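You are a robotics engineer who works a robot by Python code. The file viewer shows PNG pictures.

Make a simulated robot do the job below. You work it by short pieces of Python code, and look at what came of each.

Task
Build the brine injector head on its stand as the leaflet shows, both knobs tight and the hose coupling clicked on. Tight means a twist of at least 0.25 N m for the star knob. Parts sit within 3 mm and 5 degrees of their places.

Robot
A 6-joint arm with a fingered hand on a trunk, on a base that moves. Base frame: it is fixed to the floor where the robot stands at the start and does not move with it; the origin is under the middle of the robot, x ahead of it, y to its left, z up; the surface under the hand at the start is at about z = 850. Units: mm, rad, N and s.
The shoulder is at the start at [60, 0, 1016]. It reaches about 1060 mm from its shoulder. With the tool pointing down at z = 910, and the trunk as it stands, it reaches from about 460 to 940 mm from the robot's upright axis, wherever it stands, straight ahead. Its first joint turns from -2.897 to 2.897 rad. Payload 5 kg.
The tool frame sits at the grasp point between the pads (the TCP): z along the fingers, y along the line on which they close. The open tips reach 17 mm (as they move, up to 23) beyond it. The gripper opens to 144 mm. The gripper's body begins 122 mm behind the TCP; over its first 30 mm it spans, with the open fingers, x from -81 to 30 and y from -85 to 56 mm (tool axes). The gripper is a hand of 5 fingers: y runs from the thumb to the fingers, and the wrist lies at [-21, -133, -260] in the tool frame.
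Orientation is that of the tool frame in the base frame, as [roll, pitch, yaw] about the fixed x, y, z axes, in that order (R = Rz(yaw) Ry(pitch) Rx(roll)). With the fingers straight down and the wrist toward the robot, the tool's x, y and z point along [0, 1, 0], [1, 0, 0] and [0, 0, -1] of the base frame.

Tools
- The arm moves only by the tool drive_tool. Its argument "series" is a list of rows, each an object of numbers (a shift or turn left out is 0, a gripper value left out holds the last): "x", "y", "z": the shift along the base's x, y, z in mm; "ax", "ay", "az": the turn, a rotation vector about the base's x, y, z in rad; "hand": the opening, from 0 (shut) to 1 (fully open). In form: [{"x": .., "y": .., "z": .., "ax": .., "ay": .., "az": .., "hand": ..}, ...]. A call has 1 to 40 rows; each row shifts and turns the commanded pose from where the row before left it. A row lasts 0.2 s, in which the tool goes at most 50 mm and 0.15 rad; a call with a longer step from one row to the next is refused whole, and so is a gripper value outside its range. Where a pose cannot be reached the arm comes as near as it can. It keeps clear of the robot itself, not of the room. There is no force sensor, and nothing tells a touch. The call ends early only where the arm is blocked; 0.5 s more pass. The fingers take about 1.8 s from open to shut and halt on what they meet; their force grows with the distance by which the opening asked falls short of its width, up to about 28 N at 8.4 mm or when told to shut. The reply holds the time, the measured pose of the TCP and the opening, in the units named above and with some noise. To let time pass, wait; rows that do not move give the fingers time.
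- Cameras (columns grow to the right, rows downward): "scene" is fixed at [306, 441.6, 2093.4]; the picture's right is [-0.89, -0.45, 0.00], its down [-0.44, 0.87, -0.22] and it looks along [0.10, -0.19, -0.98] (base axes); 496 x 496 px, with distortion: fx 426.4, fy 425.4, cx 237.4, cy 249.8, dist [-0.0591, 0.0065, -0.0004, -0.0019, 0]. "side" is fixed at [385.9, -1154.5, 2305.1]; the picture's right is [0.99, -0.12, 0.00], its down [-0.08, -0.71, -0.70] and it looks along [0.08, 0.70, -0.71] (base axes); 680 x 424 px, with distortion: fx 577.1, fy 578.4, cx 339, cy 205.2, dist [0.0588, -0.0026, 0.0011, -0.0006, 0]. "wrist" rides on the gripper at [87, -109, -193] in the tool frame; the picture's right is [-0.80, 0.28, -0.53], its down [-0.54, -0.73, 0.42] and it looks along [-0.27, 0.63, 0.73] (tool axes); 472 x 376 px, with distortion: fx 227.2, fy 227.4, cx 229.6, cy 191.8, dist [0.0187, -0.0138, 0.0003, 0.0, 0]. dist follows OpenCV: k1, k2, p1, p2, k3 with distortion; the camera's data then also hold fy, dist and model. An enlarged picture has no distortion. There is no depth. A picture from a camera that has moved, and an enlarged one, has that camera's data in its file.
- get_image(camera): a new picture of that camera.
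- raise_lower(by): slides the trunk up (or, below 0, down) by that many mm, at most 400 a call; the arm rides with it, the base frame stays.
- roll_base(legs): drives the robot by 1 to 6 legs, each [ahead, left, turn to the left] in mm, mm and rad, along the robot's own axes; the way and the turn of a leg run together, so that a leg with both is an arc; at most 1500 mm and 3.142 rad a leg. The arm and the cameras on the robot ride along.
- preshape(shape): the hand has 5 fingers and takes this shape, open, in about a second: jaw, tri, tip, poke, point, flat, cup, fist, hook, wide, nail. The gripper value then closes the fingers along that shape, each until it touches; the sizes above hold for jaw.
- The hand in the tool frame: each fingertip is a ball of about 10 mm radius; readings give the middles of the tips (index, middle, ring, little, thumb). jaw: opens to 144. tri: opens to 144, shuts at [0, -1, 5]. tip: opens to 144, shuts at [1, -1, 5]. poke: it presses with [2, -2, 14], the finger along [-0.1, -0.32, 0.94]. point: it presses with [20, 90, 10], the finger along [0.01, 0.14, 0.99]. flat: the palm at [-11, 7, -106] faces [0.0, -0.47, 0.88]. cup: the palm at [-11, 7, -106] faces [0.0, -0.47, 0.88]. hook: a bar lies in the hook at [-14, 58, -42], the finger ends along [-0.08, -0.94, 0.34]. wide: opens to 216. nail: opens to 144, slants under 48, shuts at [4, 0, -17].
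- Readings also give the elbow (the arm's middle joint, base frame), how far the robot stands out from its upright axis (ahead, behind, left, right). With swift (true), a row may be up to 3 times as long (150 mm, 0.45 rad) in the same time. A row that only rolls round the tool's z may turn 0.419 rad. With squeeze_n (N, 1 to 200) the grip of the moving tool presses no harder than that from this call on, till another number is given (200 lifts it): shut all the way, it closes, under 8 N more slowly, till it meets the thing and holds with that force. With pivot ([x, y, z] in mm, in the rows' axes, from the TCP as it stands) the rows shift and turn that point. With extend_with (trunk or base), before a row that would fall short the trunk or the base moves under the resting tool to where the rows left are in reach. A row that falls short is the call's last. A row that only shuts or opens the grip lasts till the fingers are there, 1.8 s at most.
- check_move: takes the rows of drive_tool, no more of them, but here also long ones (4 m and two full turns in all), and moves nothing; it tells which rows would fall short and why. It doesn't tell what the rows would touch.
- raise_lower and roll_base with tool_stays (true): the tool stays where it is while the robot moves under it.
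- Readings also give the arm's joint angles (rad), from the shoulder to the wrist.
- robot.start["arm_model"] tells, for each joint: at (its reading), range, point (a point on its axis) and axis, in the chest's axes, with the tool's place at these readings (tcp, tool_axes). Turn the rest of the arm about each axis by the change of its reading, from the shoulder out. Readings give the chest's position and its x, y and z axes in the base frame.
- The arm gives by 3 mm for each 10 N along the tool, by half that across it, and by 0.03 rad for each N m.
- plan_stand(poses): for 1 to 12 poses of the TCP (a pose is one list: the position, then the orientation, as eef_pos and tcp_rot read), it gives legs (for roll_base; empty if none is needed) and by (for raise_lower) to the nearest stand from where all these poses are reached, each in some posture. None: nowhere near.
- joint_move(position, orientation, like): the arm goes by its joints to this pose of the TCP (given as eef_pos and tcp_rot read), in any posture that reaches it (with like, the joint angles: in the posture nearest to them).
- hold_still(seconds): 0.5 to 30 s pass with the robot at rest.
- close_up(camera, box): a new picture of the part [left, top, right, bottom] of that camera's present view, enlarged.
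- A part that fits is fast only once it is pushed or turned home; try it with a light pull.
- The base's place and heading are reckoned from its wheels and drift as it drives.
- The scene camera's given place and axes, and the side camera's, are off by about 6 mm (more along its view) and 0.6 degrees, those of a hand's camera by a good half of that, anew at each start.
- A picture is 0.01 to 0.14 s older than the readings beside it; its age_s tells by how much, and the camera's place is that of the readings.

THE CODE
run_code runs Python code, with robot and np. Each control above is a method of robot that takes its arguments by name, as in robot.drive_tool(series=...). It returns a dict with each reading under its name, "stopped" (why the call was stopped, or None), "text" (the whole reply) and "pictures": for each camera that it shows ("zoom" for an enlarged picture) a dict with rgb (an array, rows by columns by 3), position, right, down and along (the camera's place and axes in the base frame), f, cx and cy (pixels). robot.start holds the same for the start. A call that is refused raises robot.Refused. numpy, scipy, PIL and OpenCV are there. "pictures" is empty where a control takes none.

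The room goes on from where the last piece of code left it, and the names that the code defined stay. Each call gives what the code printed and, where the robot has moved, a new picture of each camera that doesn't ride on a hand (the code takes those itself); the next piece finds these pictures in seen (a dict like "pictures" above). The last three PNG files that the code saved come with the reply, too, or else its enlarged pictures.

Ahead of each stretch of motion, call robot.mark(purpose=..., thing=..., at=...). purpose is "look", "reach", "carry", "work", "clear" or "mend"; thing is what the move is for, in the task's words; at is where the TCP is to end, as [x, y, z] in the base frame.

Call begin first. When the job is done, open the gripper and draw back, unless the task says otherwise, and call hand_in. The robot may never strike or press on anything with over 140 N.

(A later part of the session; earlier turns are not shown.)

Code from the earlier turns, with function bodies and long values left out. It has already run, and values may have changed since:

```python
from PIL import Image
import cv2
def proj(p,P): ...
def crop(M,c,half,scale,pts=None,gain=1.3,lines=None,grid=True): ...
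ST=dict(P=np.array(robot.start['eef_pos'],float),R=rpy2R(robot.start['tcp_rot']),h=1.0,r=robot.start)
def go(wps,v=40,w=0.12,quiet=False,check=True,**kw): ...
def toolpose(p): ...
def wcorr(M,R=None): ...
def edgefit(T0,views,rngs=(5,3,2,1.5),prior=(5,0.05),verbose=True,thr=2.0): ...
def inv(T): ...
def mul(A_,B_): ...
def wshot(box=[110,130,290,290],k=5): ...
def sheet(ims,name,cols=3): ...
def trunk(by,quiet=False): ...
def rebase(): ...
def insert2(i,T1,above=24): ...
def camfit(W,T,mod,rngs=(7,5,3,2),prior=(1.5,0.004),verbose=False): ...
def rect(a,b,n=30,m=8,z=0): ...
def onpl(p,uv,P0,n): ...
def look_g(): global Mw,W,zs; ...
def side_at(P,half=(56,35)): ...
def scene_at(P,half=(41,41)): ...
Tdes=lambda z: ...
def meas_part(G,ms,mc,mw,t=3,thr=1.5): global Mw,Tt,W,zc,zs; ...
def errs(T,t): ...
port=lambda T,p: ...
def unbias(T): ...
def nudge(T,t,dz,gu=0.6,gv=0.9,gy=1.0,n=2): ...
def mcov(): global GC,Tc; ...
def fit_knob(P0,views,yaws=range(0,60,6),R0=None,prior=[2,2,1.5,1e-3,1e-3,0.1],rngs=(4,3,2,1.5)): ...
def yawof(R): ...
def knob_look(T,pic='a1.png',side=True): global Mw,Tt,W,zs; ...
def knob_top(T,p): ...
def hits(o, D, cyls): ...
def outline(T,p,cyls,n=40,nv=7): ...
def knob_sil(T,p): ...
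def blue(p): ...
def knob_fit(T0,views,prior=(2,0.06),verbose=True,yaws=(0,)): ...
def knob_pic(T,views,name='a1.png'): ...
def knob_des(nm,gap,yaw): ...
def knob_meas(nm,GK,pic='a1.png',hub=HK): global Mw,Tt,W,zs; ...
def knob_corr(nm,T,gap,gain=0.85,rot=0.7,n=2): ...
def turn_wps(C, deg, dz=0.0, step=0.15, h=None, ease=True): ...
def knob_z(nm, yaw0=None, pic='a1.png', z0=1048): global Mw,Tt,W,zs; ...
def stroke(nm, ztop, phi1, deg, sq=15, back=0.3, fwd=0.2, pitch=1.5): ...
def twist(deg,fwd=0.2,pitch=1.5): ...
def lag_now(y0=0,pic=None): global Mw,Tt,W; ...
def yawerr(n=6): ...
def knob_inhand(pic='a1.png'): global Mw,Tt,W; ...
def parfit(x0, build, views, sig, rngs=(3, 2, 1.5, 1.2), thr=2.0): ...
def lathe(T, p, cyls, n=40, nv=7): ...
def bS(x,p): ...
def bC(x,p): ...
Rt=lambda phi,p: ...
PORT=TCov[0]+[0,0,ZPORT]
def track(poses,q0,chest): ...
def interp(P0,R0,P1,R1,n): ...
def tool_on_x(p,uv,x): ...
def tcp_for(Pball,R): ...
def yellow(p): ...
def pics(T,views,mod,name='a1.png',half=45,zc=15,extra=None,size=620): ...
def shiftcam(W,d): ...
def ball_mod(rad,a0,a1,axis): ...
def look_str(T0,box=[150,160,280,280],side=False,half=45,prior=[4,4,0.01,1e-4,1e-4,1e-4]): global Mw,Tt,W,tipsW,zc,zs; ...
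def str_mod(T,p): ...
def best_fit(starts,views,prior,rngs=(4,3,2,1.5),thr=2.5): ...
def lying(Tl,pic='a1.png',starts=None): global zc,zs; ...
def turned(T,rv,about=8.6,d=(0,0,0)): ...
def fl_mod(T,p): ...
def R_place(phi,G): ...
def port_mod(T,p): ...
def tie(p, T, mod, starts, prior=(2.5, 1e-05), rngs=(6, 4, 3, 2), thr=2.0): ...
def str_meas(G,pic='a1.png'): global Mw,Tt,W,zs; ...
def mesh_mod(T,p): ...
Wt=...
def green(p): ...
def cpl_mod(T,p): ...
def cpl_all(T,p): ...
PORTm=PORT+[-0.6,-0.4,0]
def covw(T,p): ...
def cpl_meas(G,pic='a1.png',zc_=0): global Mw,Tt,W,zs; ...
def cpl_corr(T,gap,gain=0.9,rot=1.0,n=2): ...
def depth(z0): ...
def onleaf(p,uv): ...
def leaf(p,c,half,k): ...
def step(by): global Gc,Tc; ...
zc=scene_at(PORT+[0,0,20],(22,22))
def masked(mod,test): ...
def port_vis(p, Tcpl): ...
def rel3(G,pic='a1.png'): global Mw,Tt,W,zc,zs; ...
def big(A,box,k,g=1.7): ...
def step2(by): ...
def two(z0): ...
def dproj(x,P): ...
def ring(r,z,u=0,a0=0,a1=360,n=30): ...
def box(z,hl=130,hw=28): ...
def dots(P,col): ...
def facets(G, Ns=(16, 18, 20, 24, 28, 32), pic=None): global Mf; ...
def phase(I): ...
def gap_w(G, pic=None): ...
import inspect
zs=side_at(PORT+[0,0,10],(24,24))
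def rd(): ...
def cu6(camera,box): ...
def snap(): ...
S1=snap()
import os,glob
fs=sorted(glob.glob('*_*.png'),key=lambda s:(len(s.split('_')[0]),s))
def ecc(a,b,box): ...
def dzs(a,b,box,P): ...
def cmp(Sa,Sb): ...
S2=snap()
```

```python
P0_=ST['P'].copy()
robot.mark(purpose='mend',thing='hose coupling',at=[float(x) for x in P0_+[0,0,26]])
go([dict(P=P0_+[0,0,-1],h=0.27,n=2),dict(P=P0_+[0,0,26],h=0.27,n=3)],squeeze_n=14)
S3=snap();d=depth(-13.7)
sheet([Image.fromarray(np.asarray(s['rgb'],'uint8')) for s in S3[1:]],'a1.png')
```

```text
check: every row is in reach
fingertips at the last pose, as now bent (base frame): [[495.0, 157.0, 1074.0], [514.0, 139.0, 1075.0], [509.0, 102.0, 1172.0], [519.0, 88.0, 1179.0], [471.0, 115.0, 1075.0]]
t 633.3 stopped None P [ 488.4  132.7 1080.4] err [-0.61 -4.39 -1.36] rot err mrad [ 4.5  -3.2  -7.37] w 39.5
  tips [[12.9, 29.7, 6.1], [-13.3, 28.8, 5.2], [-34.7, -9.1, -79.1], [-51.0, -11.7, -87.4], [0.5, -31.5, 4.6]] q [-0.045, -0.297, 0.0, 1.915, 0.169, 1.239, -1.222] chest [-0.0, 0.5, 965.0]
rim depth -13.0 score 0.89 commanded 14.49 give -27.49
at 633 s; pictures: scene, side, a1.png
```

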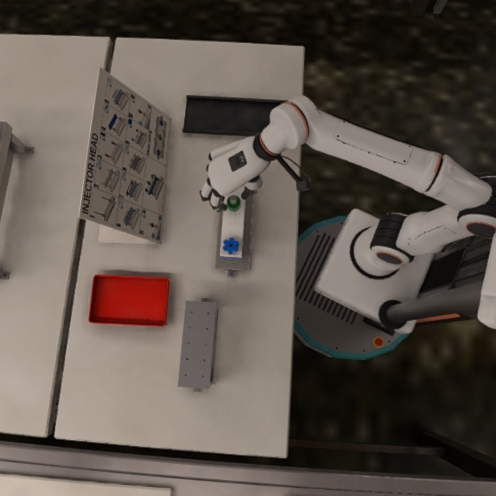

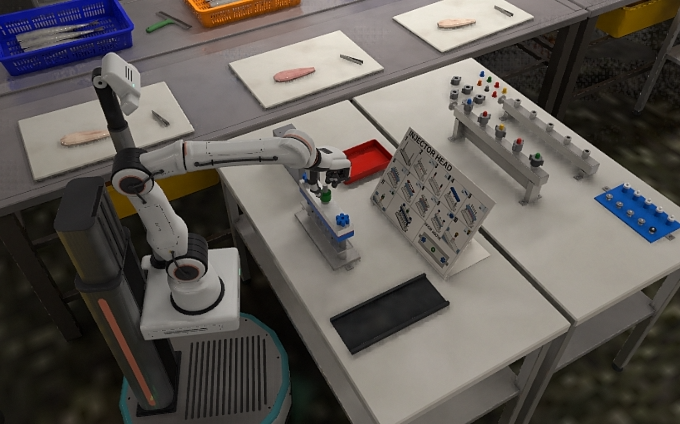

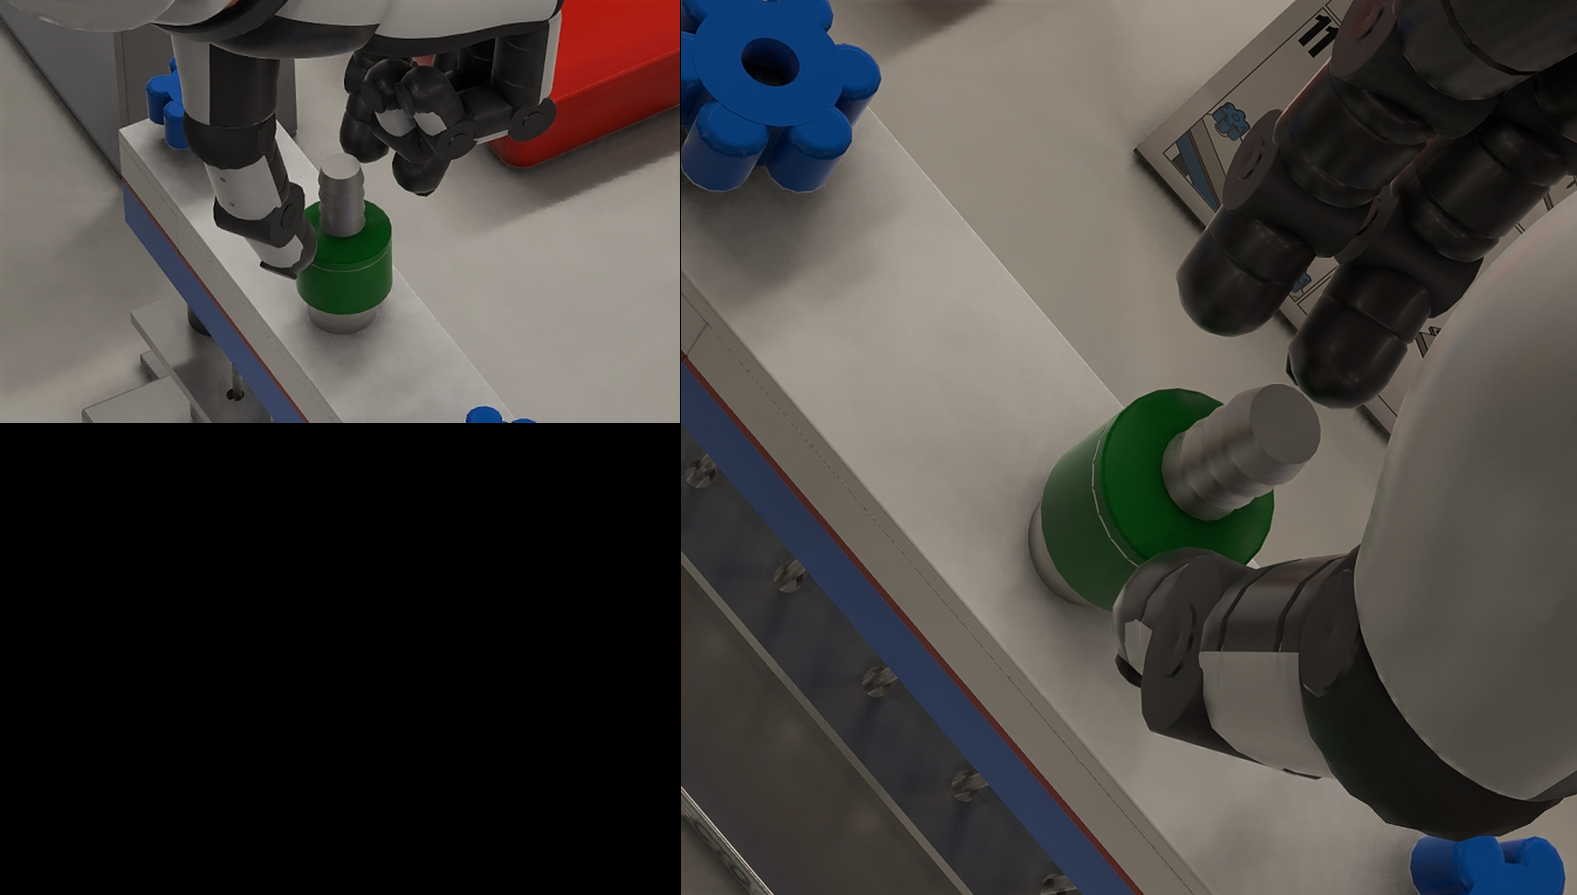

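```python
Mw=wshot([130,160,280,310],6);W=wcorr(Mw)
Tt=toolpose(shiftcam(W,np.array([-0.8,1.2,1.8])));G_=mul(inv(Tt),(PORTm+[0,0,-13.1],np.eye(3)))
Tc,Gc=rel3(G_)
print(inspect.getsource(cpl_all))
```

```text
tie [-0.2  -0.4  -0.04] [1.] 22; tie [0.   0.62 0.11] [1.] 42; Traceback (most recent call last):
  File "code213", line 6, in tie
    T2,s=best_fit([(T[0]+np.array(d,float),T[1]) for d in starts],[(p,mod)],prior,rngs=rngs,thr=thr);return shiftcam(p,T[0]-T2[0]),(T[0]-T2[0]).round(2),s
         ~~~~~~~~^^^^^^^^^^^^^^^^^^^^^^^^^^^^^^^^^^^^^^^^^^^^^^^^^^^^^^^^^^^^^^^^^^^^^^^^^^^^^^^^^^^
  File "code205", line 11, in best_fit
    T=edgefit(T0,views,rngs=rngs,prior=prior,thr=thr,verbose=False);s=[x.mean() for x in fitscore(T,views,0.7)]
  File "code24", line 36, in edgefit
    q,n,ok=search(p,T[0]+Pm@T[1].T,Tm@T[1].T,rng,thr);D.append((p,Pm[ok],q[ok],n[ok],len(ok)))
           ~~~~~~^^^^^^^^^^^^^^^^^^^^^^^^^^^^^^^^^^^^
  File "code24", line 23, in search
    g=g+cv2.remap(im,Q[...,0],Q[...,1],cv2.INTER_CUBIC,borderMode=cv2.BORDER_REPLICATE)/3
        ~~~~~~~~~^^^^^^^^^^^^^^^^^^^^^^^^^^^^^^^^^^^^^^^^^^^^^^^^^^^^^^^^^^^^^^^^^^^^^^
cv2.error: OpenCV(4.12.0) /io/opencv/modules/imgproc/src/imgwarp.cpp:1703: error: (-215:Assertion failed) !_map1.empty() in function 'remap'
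at 633 s; pictures: 4831_zoom.png, 4834_zoom.png, 4837_zoom.png
```

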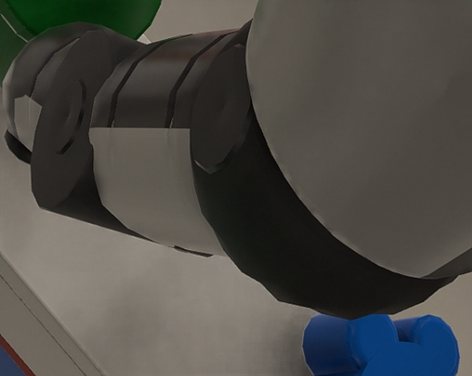

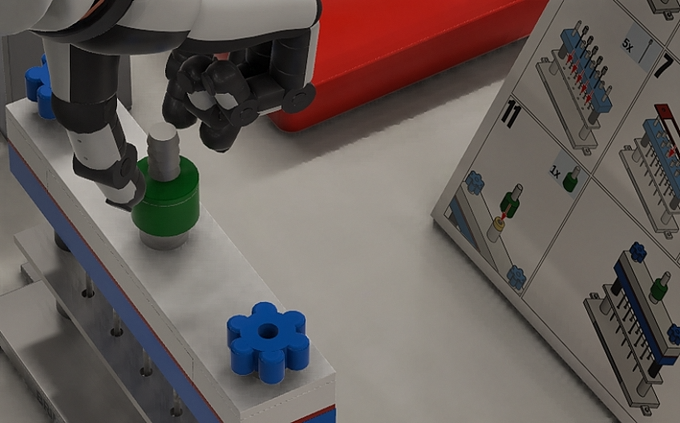

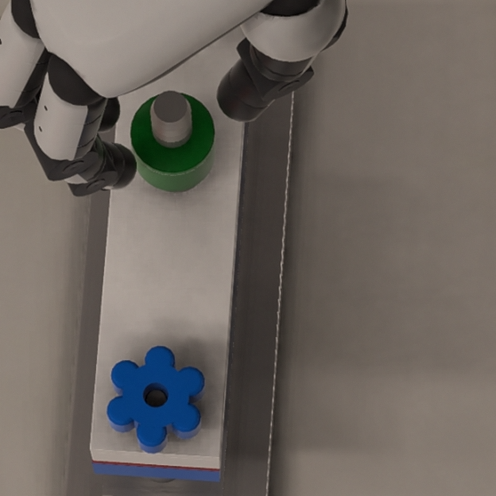

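```python
def seat3(pic='a1.png',usew=True):
    global zs,zc,Wt,Tt
    zs=shiftcam(side_at(PORT+[0,0,15],(24,24)),np.array([-0.02,0.55,0.2]));zc=shiftcam(scene_at(PORT+[0,0,15],(22,22)),np.array([-0.53,0.75,-0.04]))
    T0=(PORTm+[0,0,-13.1],np.eye(3));V=[zs,zc]
    T,s=best_fit([turned(T0,rv,about=17) for rv in ((0,0,0),(0.02,0,0),(-0.02,0,0),(0,0.02,0),(0,-0.02,0))],[(p,cpl_all) for p in V],[2,2,2,.05,.05,1e-4],rngs=(4,3,2,1.5),thr=2)
    print(s,'rim-port',(T[0]-PORTm).round(2),'tilt',np.degrees(T[1][:2,2]).round(1))
    if pic:
        ims=[]
        for p in V:
            k=p['f']/np.linalg.norm(PORT-p['position']);Pw=np.vstack([T[0]+cpl_all(T,p)[0]@T[1].T])
            ims.append(crop(p,proj(p,T[0]+[0,0,20])[0],int(45*k),700/(2*int(45*k)),pts=proj(p,Pw),gain=1.3))
        sheet(ims,pic)
    return T
Tc=seat3()
Mw=wshot([130,160,280,310],6);W=wcorr(Mw);Tt=toolpose(W)
Tw=edgefit(Tc,[(W,cpl_all)],rngs=(14,8,4,2),prior=[3,3,3,.01,.01,1e-4],thr=2,verbose=False);Gc=mul(inv(Tt),Tw);print('in hand',Gc[0].round(1),(Tw[0]-PORTm).round(1))
```

```text
[0.88 0.75] rim-port [  0.91  -0.17 -12.68] tilt [0.3 0.2]
in hand [ 0.5 -2.1 46.5] [  1.6  -1.2 -13.7]
at 633 s; pictures: a1.png
```

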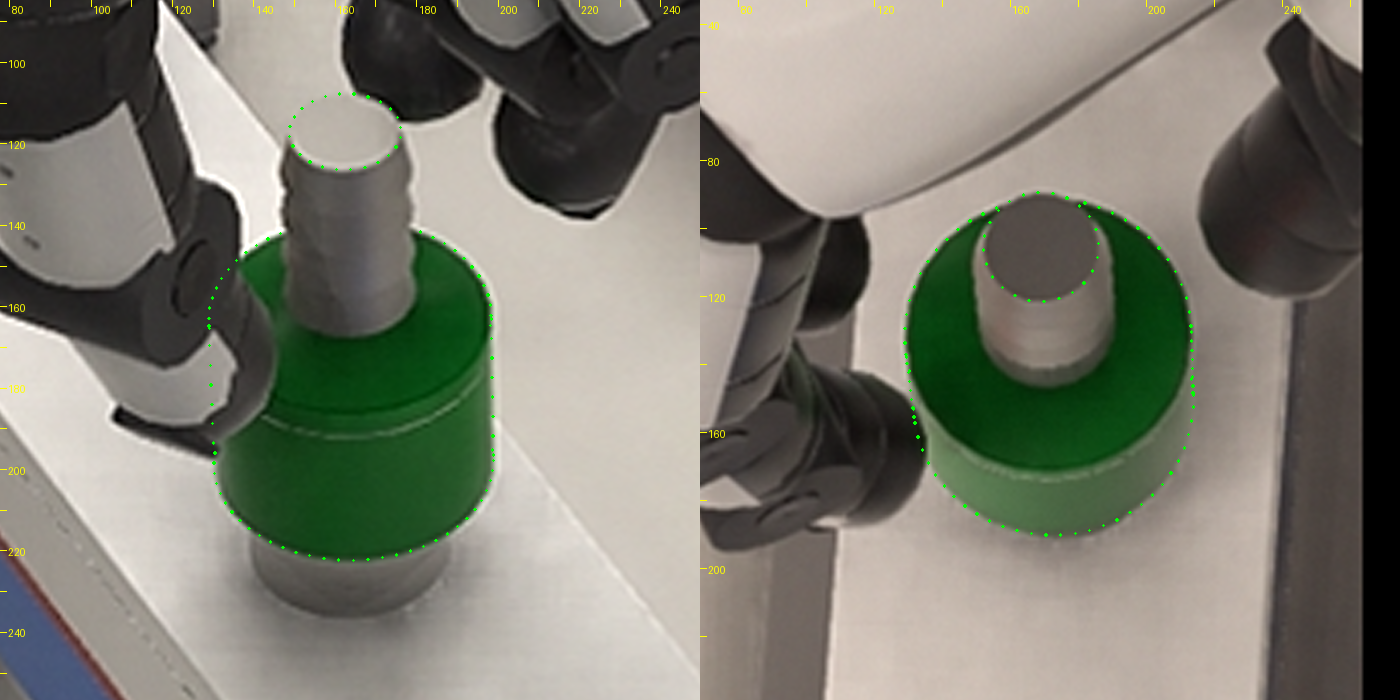

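```python
robot.mark(purpose='work',thing='hose coupling',at=[float(x) for x in ST['P']+[0,0,-4]])
go([dict(P=ST['P']+[0,0,-1.5],h=0.1,n=2),dict(h=0.0,n=1)],squeeze_n=8)
S4=snap();Tc=seat3(pic=None)
sheet([Image.fromarray(np.asarray(s['rgb'],'uint8')) for s in S4[1:]],'a1.png')
```

```text
check: every row is in reach
fingertips at the last pose, as now bent (base frame): [[502.0, 164.0, 1073.0], [519.0, 145.0, 1074.0], [506.0, 100.0, 1156.0], [516.0, 87.0, 1165.0], [468.0, 112.0, 1073.0]]
t 636.0 stopped None P [ 489.1  131.4 1079.1] err [ 0.09 -5.69 -1.16] rot err mrad [ 4.5  -4.61 -4.38] w 14.5
  tips [[11.1, 14.1, 4.6], [-12.2, 13.6, 4.1], [-34.9, -9.7, -89.8], [-51.8, -9.0, -96.9], [0.5, -13.2, 2.7]] q [-0.044, -0.293, 0.0, 1.915, 0.171, 1.236, -1.225] chest [-0.0, 0.4, 964.9]
[0.77 0.58] rim-port [ -0.48  -0.26 -12.03] tilt [4.6 1.9]
at 636 s; pictures: scene, side, a1.png
```

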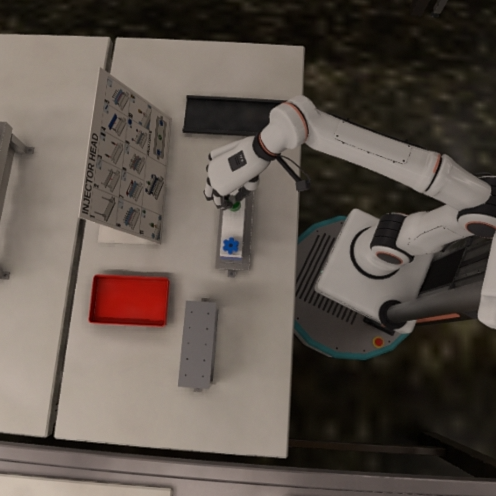

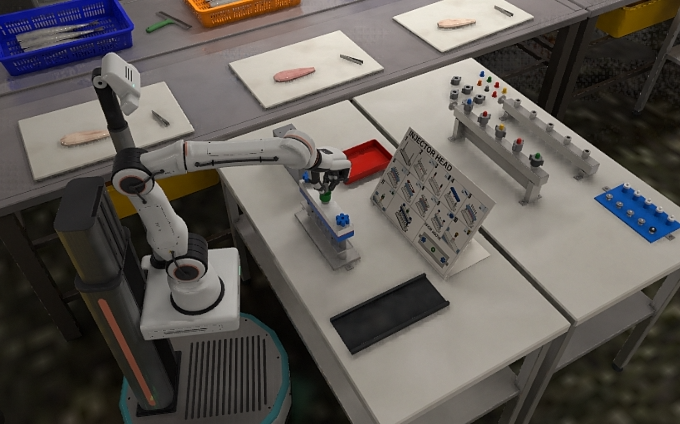

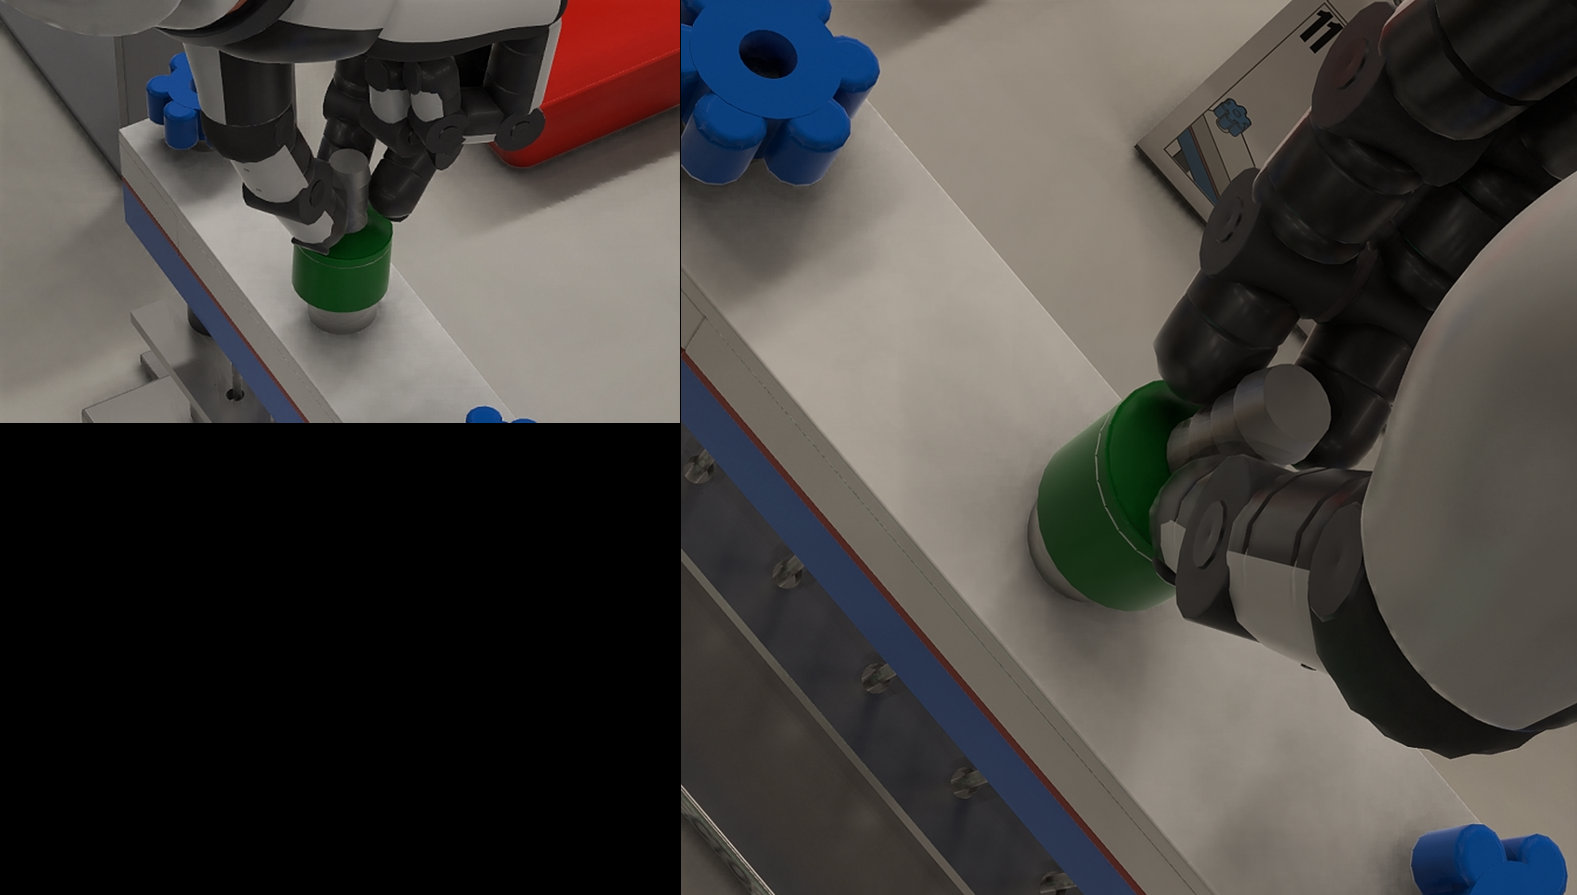

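```python
go([dict(P=ST['P']+[-3.0,-1.4,0],n=2)],quiet=True)
Tc=seat3(pic='a1.png');print('at grip',(Tc[0]+41*Tc[1][:,2]-PORTm).round(2))
```

```text
[0.75 0.6 ] rim-port [ -0.25  -0.16 -12.1 ] tilt [3.2 1.9]
at grip [ 2.03  1.21 28.81]
at 637 s; pictures: scene, side, a1.png
```

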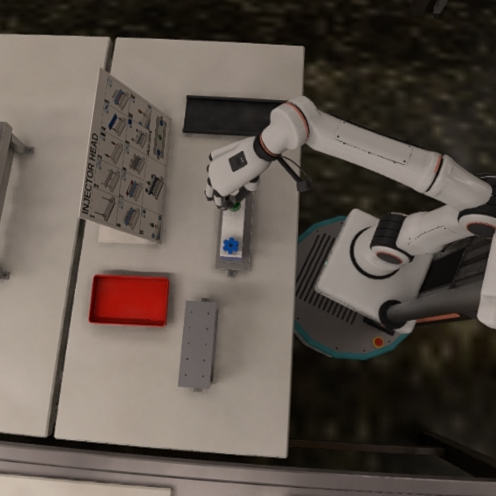

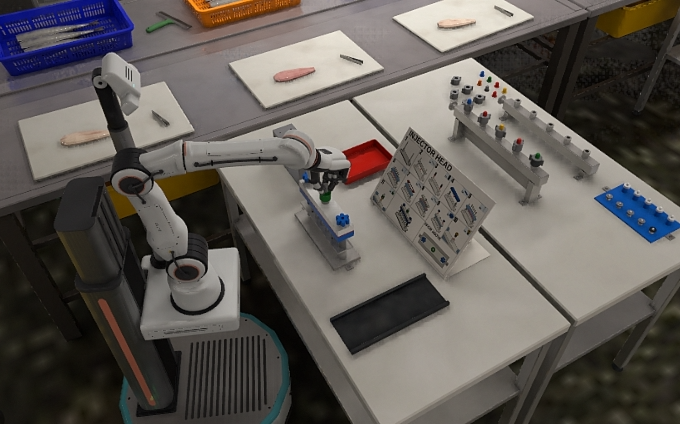

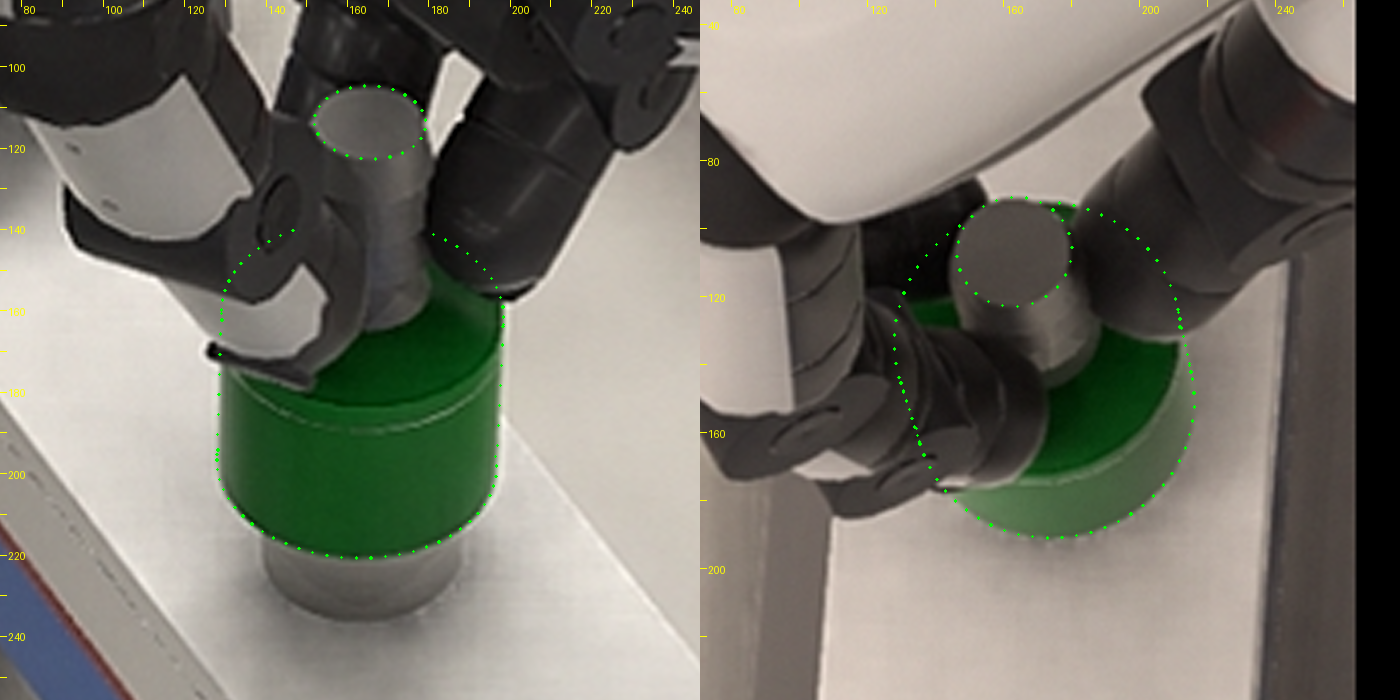

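```python
go([dict(P=ST['P']+[-1.5,-1.0,-7],n=3)],quiet=True);print(ST['mP']-ST['P'],ST['r']['fingertips'])
Tc=seat3(pic='a1.png');print('at grip',(Tc[0]+41*Tc[1][:,2]-PORTm).round(2))
def inhand_c(T):
    Mw=wshot([130,160,280,310],6);W=wcorr(Mw);Tt=toolpose(W)
    Tw=edgefit(T,[(W,cpl_all)],rngs=(14,8,4,2),prior=[3,3,3,.01,.01,1e-4],thr=2,verbose=False);G=mul(inv(Tt),Tw);print('in hand',G[0].round(1),'top',(G[0]+58*G[1][:,2]).round(1),'read-cmd',(Tt[0]-ST['P']).round(1));return G,Mw
Gc,Mw=inhand_c(Tc);Image.fromarray(np.asarray(Mw['rgb'],'uint8')).save('a2.png')
```

```text
[ 0.69 -4.09  3.04] [[11.1, 14.1, 4.6], [-12.2, 13.6, 4.1], [-34.9, -6.1, -93.3], [-51.8, -8.4, -100.0], [0.9, -13.3, 3.5]]
[0.79 0.62] rim-port [  0.05  -0.12 -12.55] tilt [0.1 0.8]
at grip [ 0.14  0.47 28.45]
in hand [ 0.   0.9 42.8] top [  0.8   3.7 -15.1] read-cmd [ 0.5 -4.1  2.4]
at 638 s; pictures: scene, side, a1.png, a2.png
```

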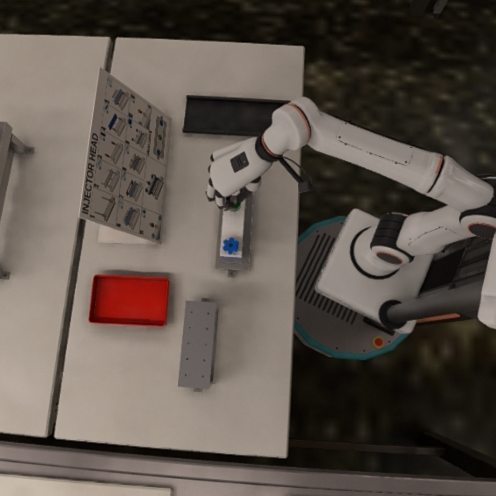

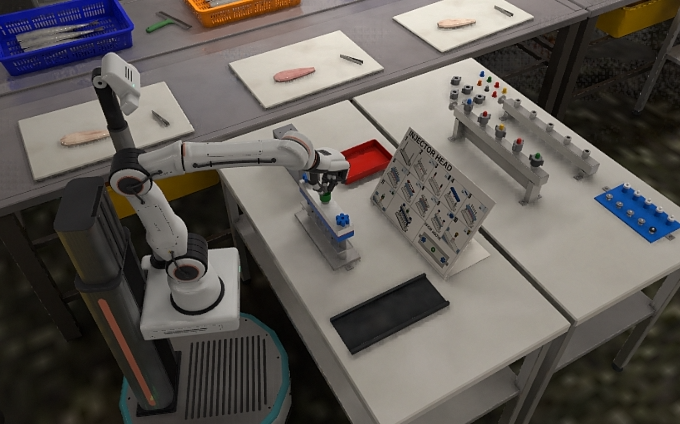

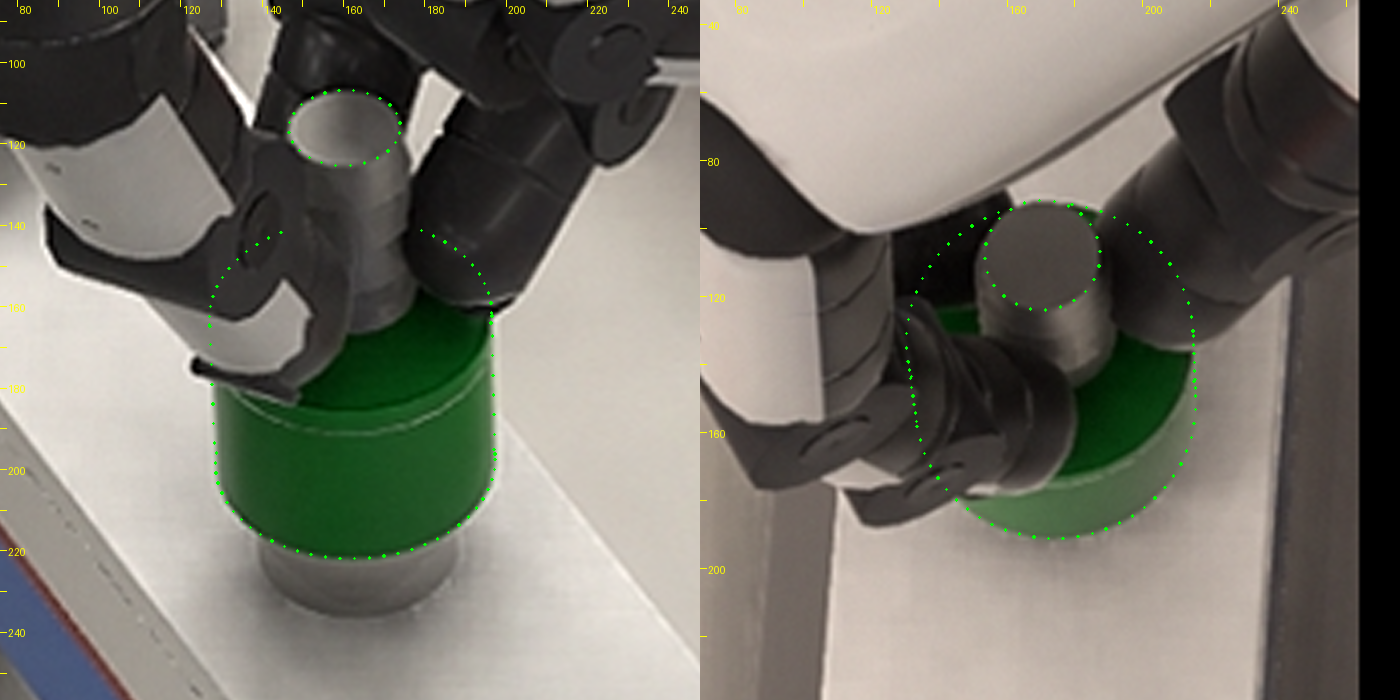

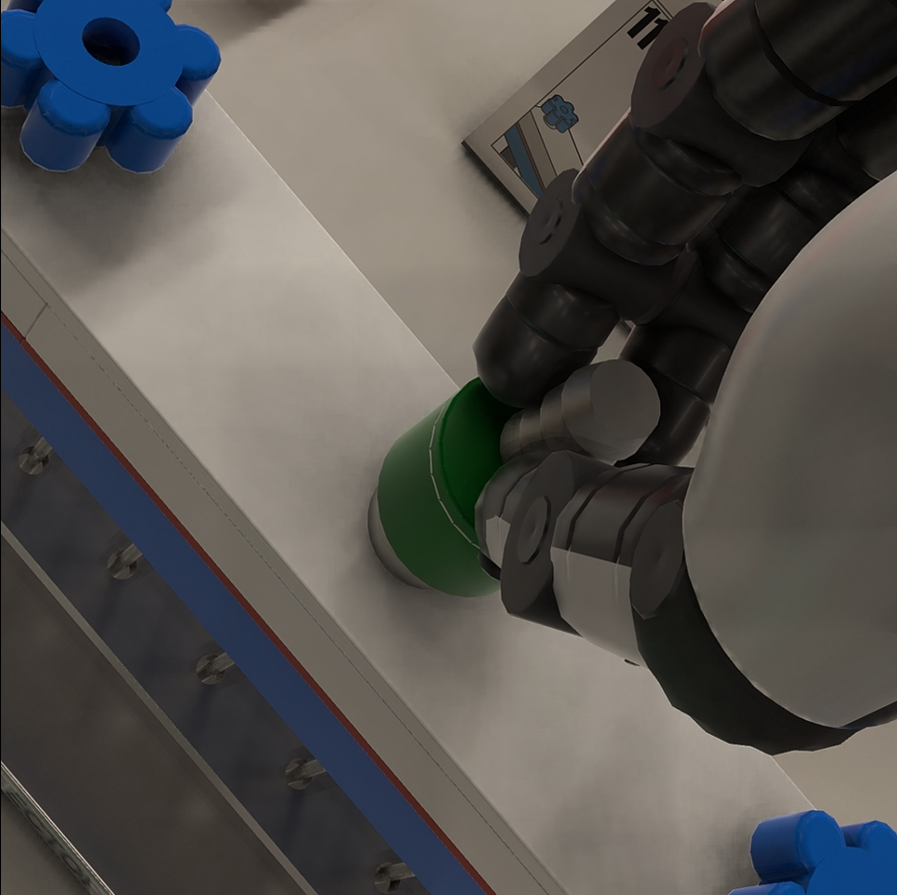

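```python
SR=cu6('side',[300,165,350,215])
def rimz(ref=None):
    b=cu6('side',[300,165,350,215]);a=ref or SR
    r=dzs(a,b,(305,280,380,318),PORT+[0,-18,-13]);k=dzs(a,b,(140,70,200,155),PORT+[-50,100,-5]);return r,k,b
def pressstep(by):
    r=trunk(by,quiet=True);(z,cc),(k,ck),b=rimz();g=ST['mP'][2]-ST['P'][2]+1.4
    print('cmd z %.1f give %.1f ~%.0f N rim dz %.2f (%.3f) knob dz %.2f'%(ST['P'][2],g,g/0.3,z,cc,k),'xy',(ST['mP']-ST['P'])[:2].round(1),r['fingertips'][0],r['fingertips'][4],r['stopped'])
    return seat3(pic=None),b
ims=[SR]
for by in (-6,-6):
    Tc,b=pressstep(by);ims.append(b)
    if ST['r']['stopped']: break
sheet([Image.fromarray(np.asarray(s['rgb'],'uint8')[100:360,220:460]).resize((600,650),Image.LANCZOS) for s in ims],'a1.png')
```

```text
cmd z 1067.3 give 7.8 ~26 N rim dz -0.73 (0.999) knob dz -0.31 xy [ 1.1 -4. ] [11.1, 14.1, 4.6] [0.9, -13.3, 3.5] None
[0.81 0.62] rim-port [  0.    -0.06 -13.23] tilt [0.2 0.3]
cmd z 1061.3 give 12.5 ~42 N rim dz -0.83 (0.999) knob dz -0.32 xy [ 1.6 -2.8] [13.0, 12.7, 3.1] [-0.3, -14.2, 4.0] None
[0.8  0.61] rim-port [ -0.02  -0.12 -13.36] tilt [0.3 0.6]
at 639 s; pictures: scene, side, a1.png
```

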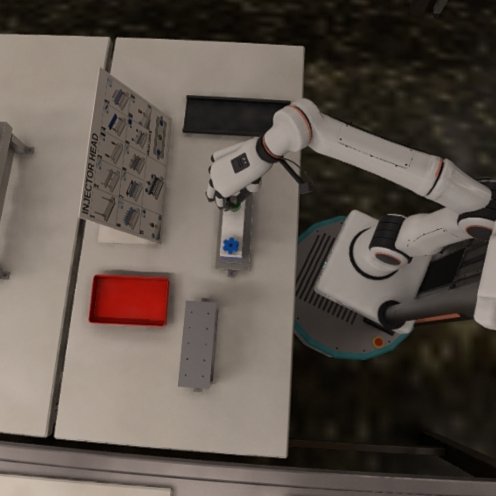

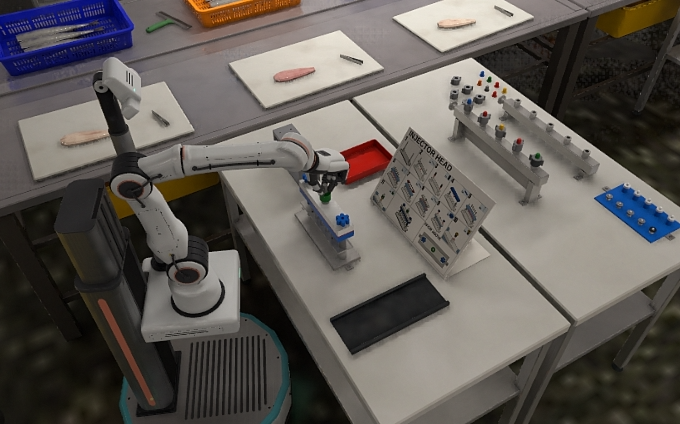

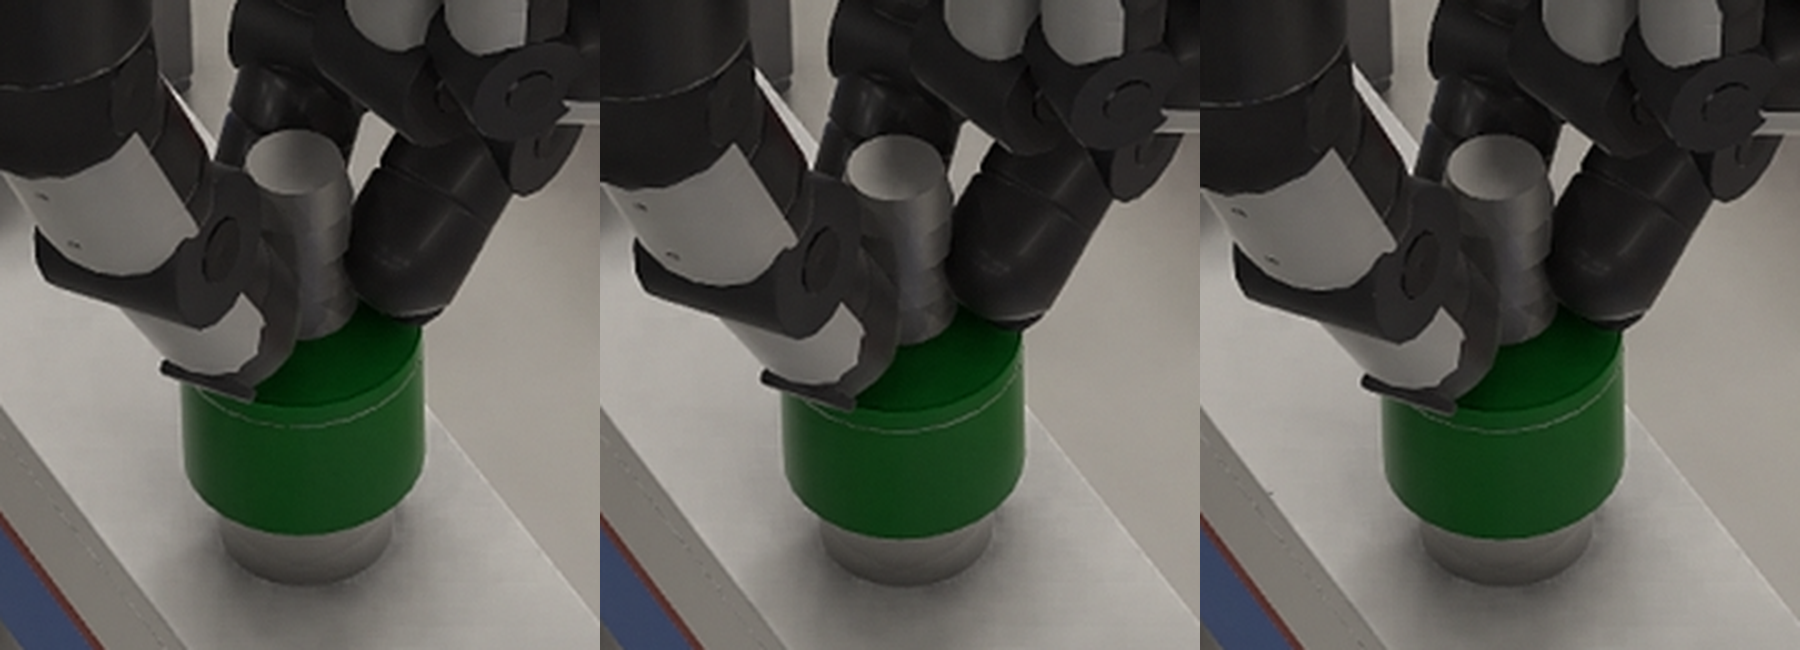

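```python
for b in ims[1:]:
    out=[]
    for nm,box,P in (('rim',(305,280,380,318),PORT+[0,-18,-13]),('portfoot',(315,322,372,345),PORT+[0,-13,-28]),('cover edge L',(120,200,230,270),PORT+[-30,30,-40]),('knobR',(450,395,545,423),PORT+[50,-90,0]),('tray',(560,60,680,170),PORT+[200,200,-150]),('base',(70,350,200,423),PORT+[-40,50,-150]),('knobL',(140,70,185,150),PORT+[-50,100,-5])):
        try:
            s,cc=ecc(SR,b,box);out.append('%s %s %.3f'%(nm,s.round(2),cc))
        except Exception as e: out.append(nm+' fail')
    print(' | '.join(out))
print(proj(SR,PORT+[0,0,1.])-proj(SR,PORT))
A=np.asarray(SR['rgb'],'float32');B=np.asarray(ims[-1]['rgb'],'float32')
Image.fromarray(np.clip(128+3*(B-A),0,255).astype('uint8')).resize((1360,846),Image.LANCZOS).save('a1.png')
```

```text
rim [-0.01  1.41] 0.999 | portfoot [0.13 0.09] 0.997 | cover edge L [-0.08  0.03] 1.000 | knobR [0.01 0.5 ] 0.984 | tray [-0.06  0.04] 0.999 | base [-0.02  0.01] 1.000 | knobL [-0.29  0.32] 0.995
rim [-0.12  1.6 ] 0.999 | portfoot [-0.03  0.07] 0.997 | cover edge L [-0.11  0.07] 1.000 | knobR [-0.01  0.52] 0.981 | tray [-0.09  0.01] 1.000 | base [-0.01 -0.02] 1.000 | knobL [-0.34  0.28] 0.987
[[-0.06 -1.95]]
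at 639 s; pictures: a1.png
```

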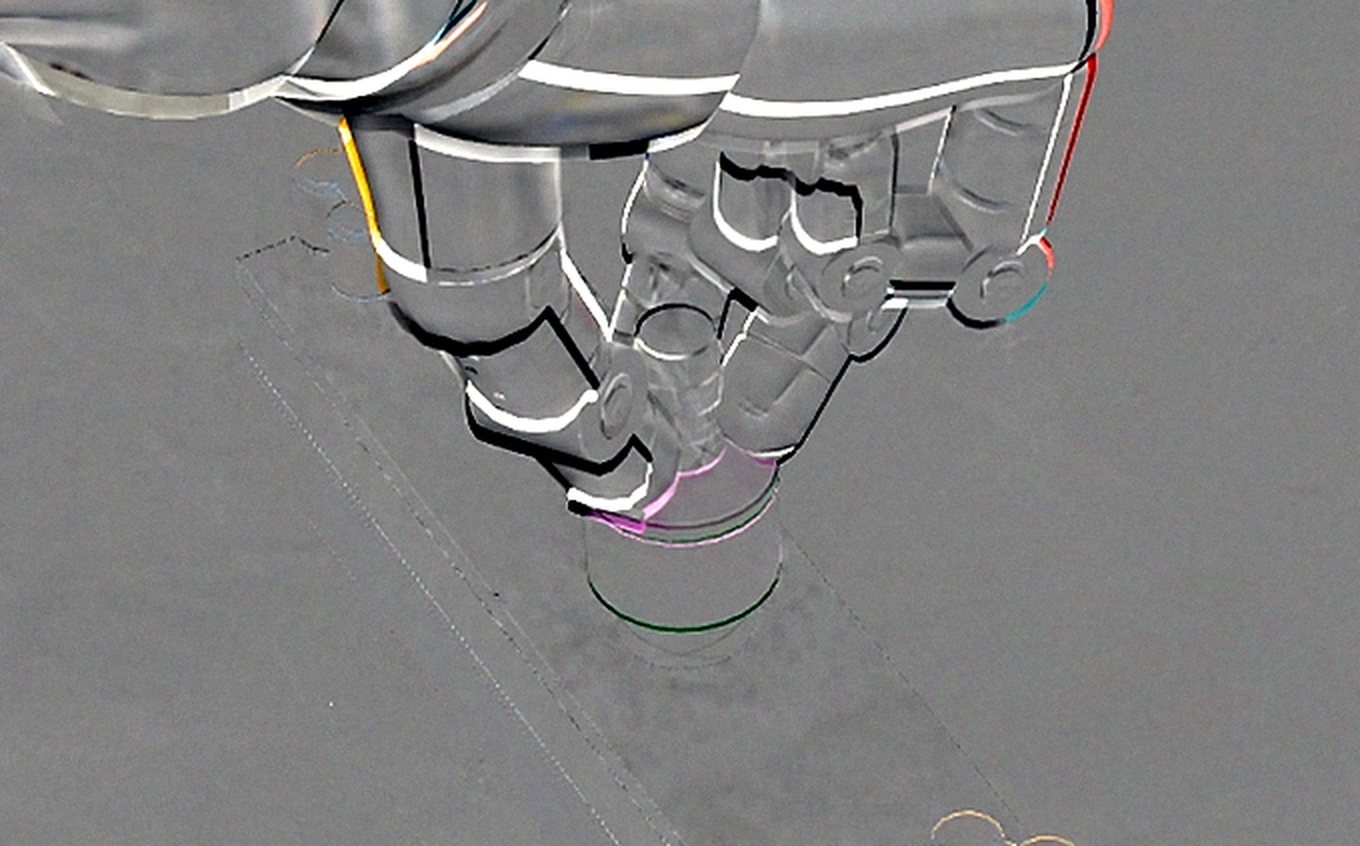

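```python
ims=[]
for by in (6,4,2.5,1.5,1.5):
    Tc,b=pressstep(by);ims.append(b)
    if ST['r']['stopped'] or Tc[0][2]-PORT[2]>-12.3: break
sheet([Image.fromarray(np.asarray(s['rgb'],'uint8')[100:360,220:460]).resize((600,650),Image.LANCZOS) for s in ims[-3:]],'a1.png')
```

```text
cmd z 1067.3 give 6.9 ~23 N rim dz -0.82 (0.999) knob dz -0.29 xy [ 1.6 -2.9] [13.0, 12.7, 3.1] [-0.3, -14.2, 4.0] None
[0.8  0.67] rim-port [  0.02  -0.07 -13.39] tilt [0.3 0.6]
cmd z 1071.3 give 4.2 ~14 N rim dz -0.81 (0.999) knob dz -0.25 xy [ 2.8 -2. ] [13.0, 12.7, 3.1] [-0.3, -14.2, 4.0] None
[0.78 0.62] rim-port [  0.03  -0.05 -13.36] tilt [0.2 0.5]
cmd z 1073.8 give 2.1 ~7 N rim dz -0.81 (0.999) knob dz -0.20 xy [ 2.7 -2.1] [12.0, 13.8, 5.4] [-0.3, -14.2, 4.0] None
[0.76 0.69] rim-port [  0.01  -0.08 -13.35] tilt [0.2 0.5]
cmd z 1075.3 give 0.7 ~2 N rim dz -0.80 (0.999) knob dz -0.14 xy [ 1.7 -3.6] [12.0, 13.8, 5.4] [-0.3, -14.2, 4.0] None
[0.78 0.62] rim-port [  0.01  -0.08 -13.32] tilt [0.2 0.4]
cmd z 1076.8 give -0.6 ~-2 N rim dz -0.79 (0.999) knob dz -0.13 xy [ 1.6 -3.7] [12.0, 13.8, 5.4] [-0.3, -14.2, 4.0] None
[0.79 0.63] rim-port [  0.03  -0.05 -13.31] tilt [0.2 0.3]
at 642 s; pictures: scene, side, a1.png
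```

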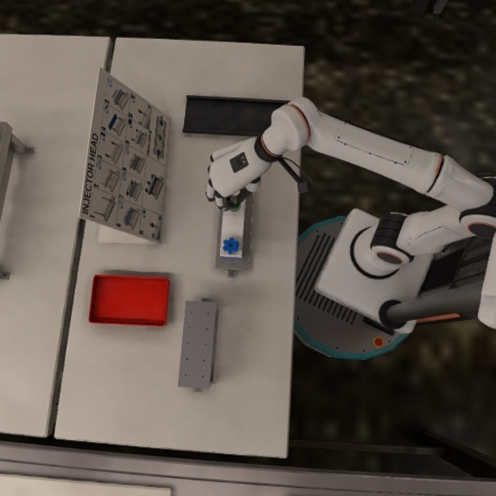

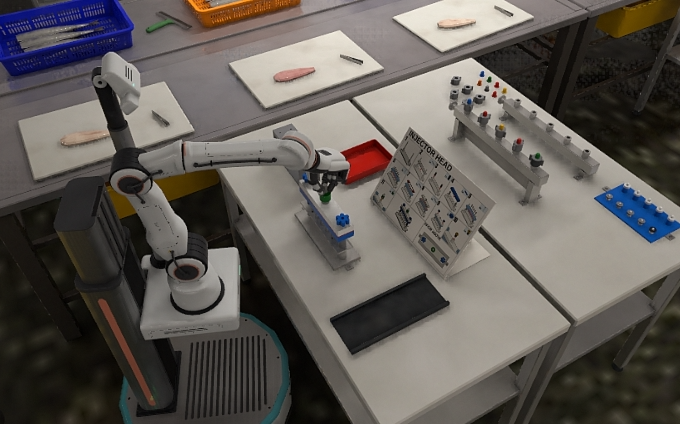

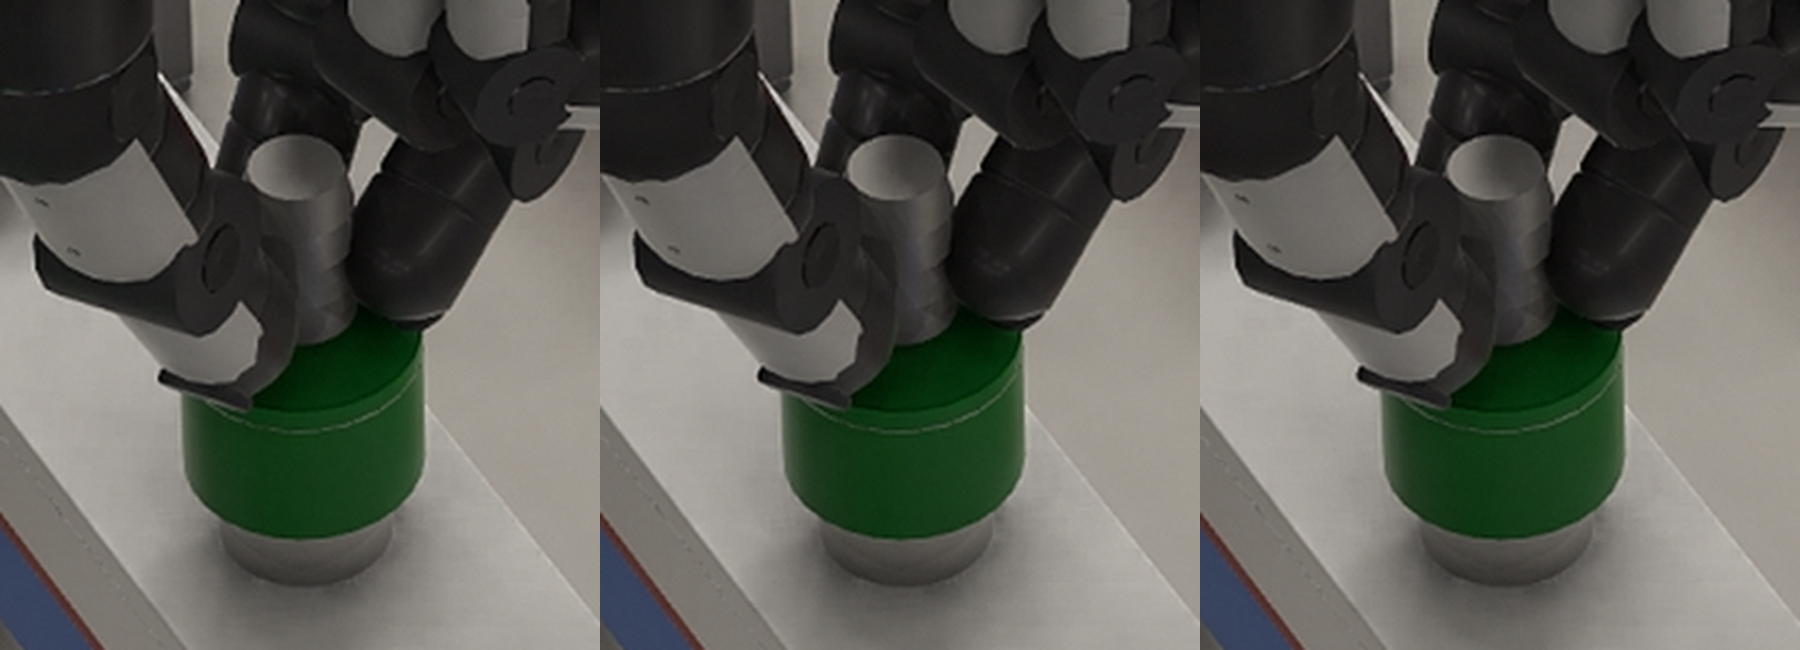

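```python
ims=ims[-1:]
for by in (1.2,1.2):
    Tc,b=pressstep(by);ims.append(b);print('   hand dz',dzs(ims[0],b,(200,5,330,120),PORT+[-20,-20,110]))
    if ST['r']['stopped'] or Tc[0][2]-PORT[2]>-12.8: break
sheet([Image.fromarray(np.asarray(s['rgb'],'uint8')[100:360,220:460]).resize((600,650),Image.LANCZOS) for s in ims[-3:]],'a1.png')
```

```text
cmd z 1078.0 give -1.5 ~-5 N rim dz -0.76 (0.999) knob dz -0.10 xy [ 1.5 -3.9] [12.0, 13.8, 5.4] [-0.3, -14.2, 4.0] None
[0.79 0.66] rim-port [  0.03  -0.04 -13.29] tilt [0.1 0.3]
   hand dz (0.20909623592604915, 0.9993847255151229)
cmd z 1079.2 give -2.6 ~-9 N rim dz -0.73 (0.999) knob dz 0.00 xy [ 1.7 -3.8] [11.7, 15.4, 5.0] [0.0, -13.2, 3.6] None
[0.78 0.62] rim-port [  0.06  -0.01 -13.27] tilt [0.1 0.2]
   hand dz (1.5029053822663248, 0.9953854749362737)
at 643 s; pictures: scene, side, a1.png
```

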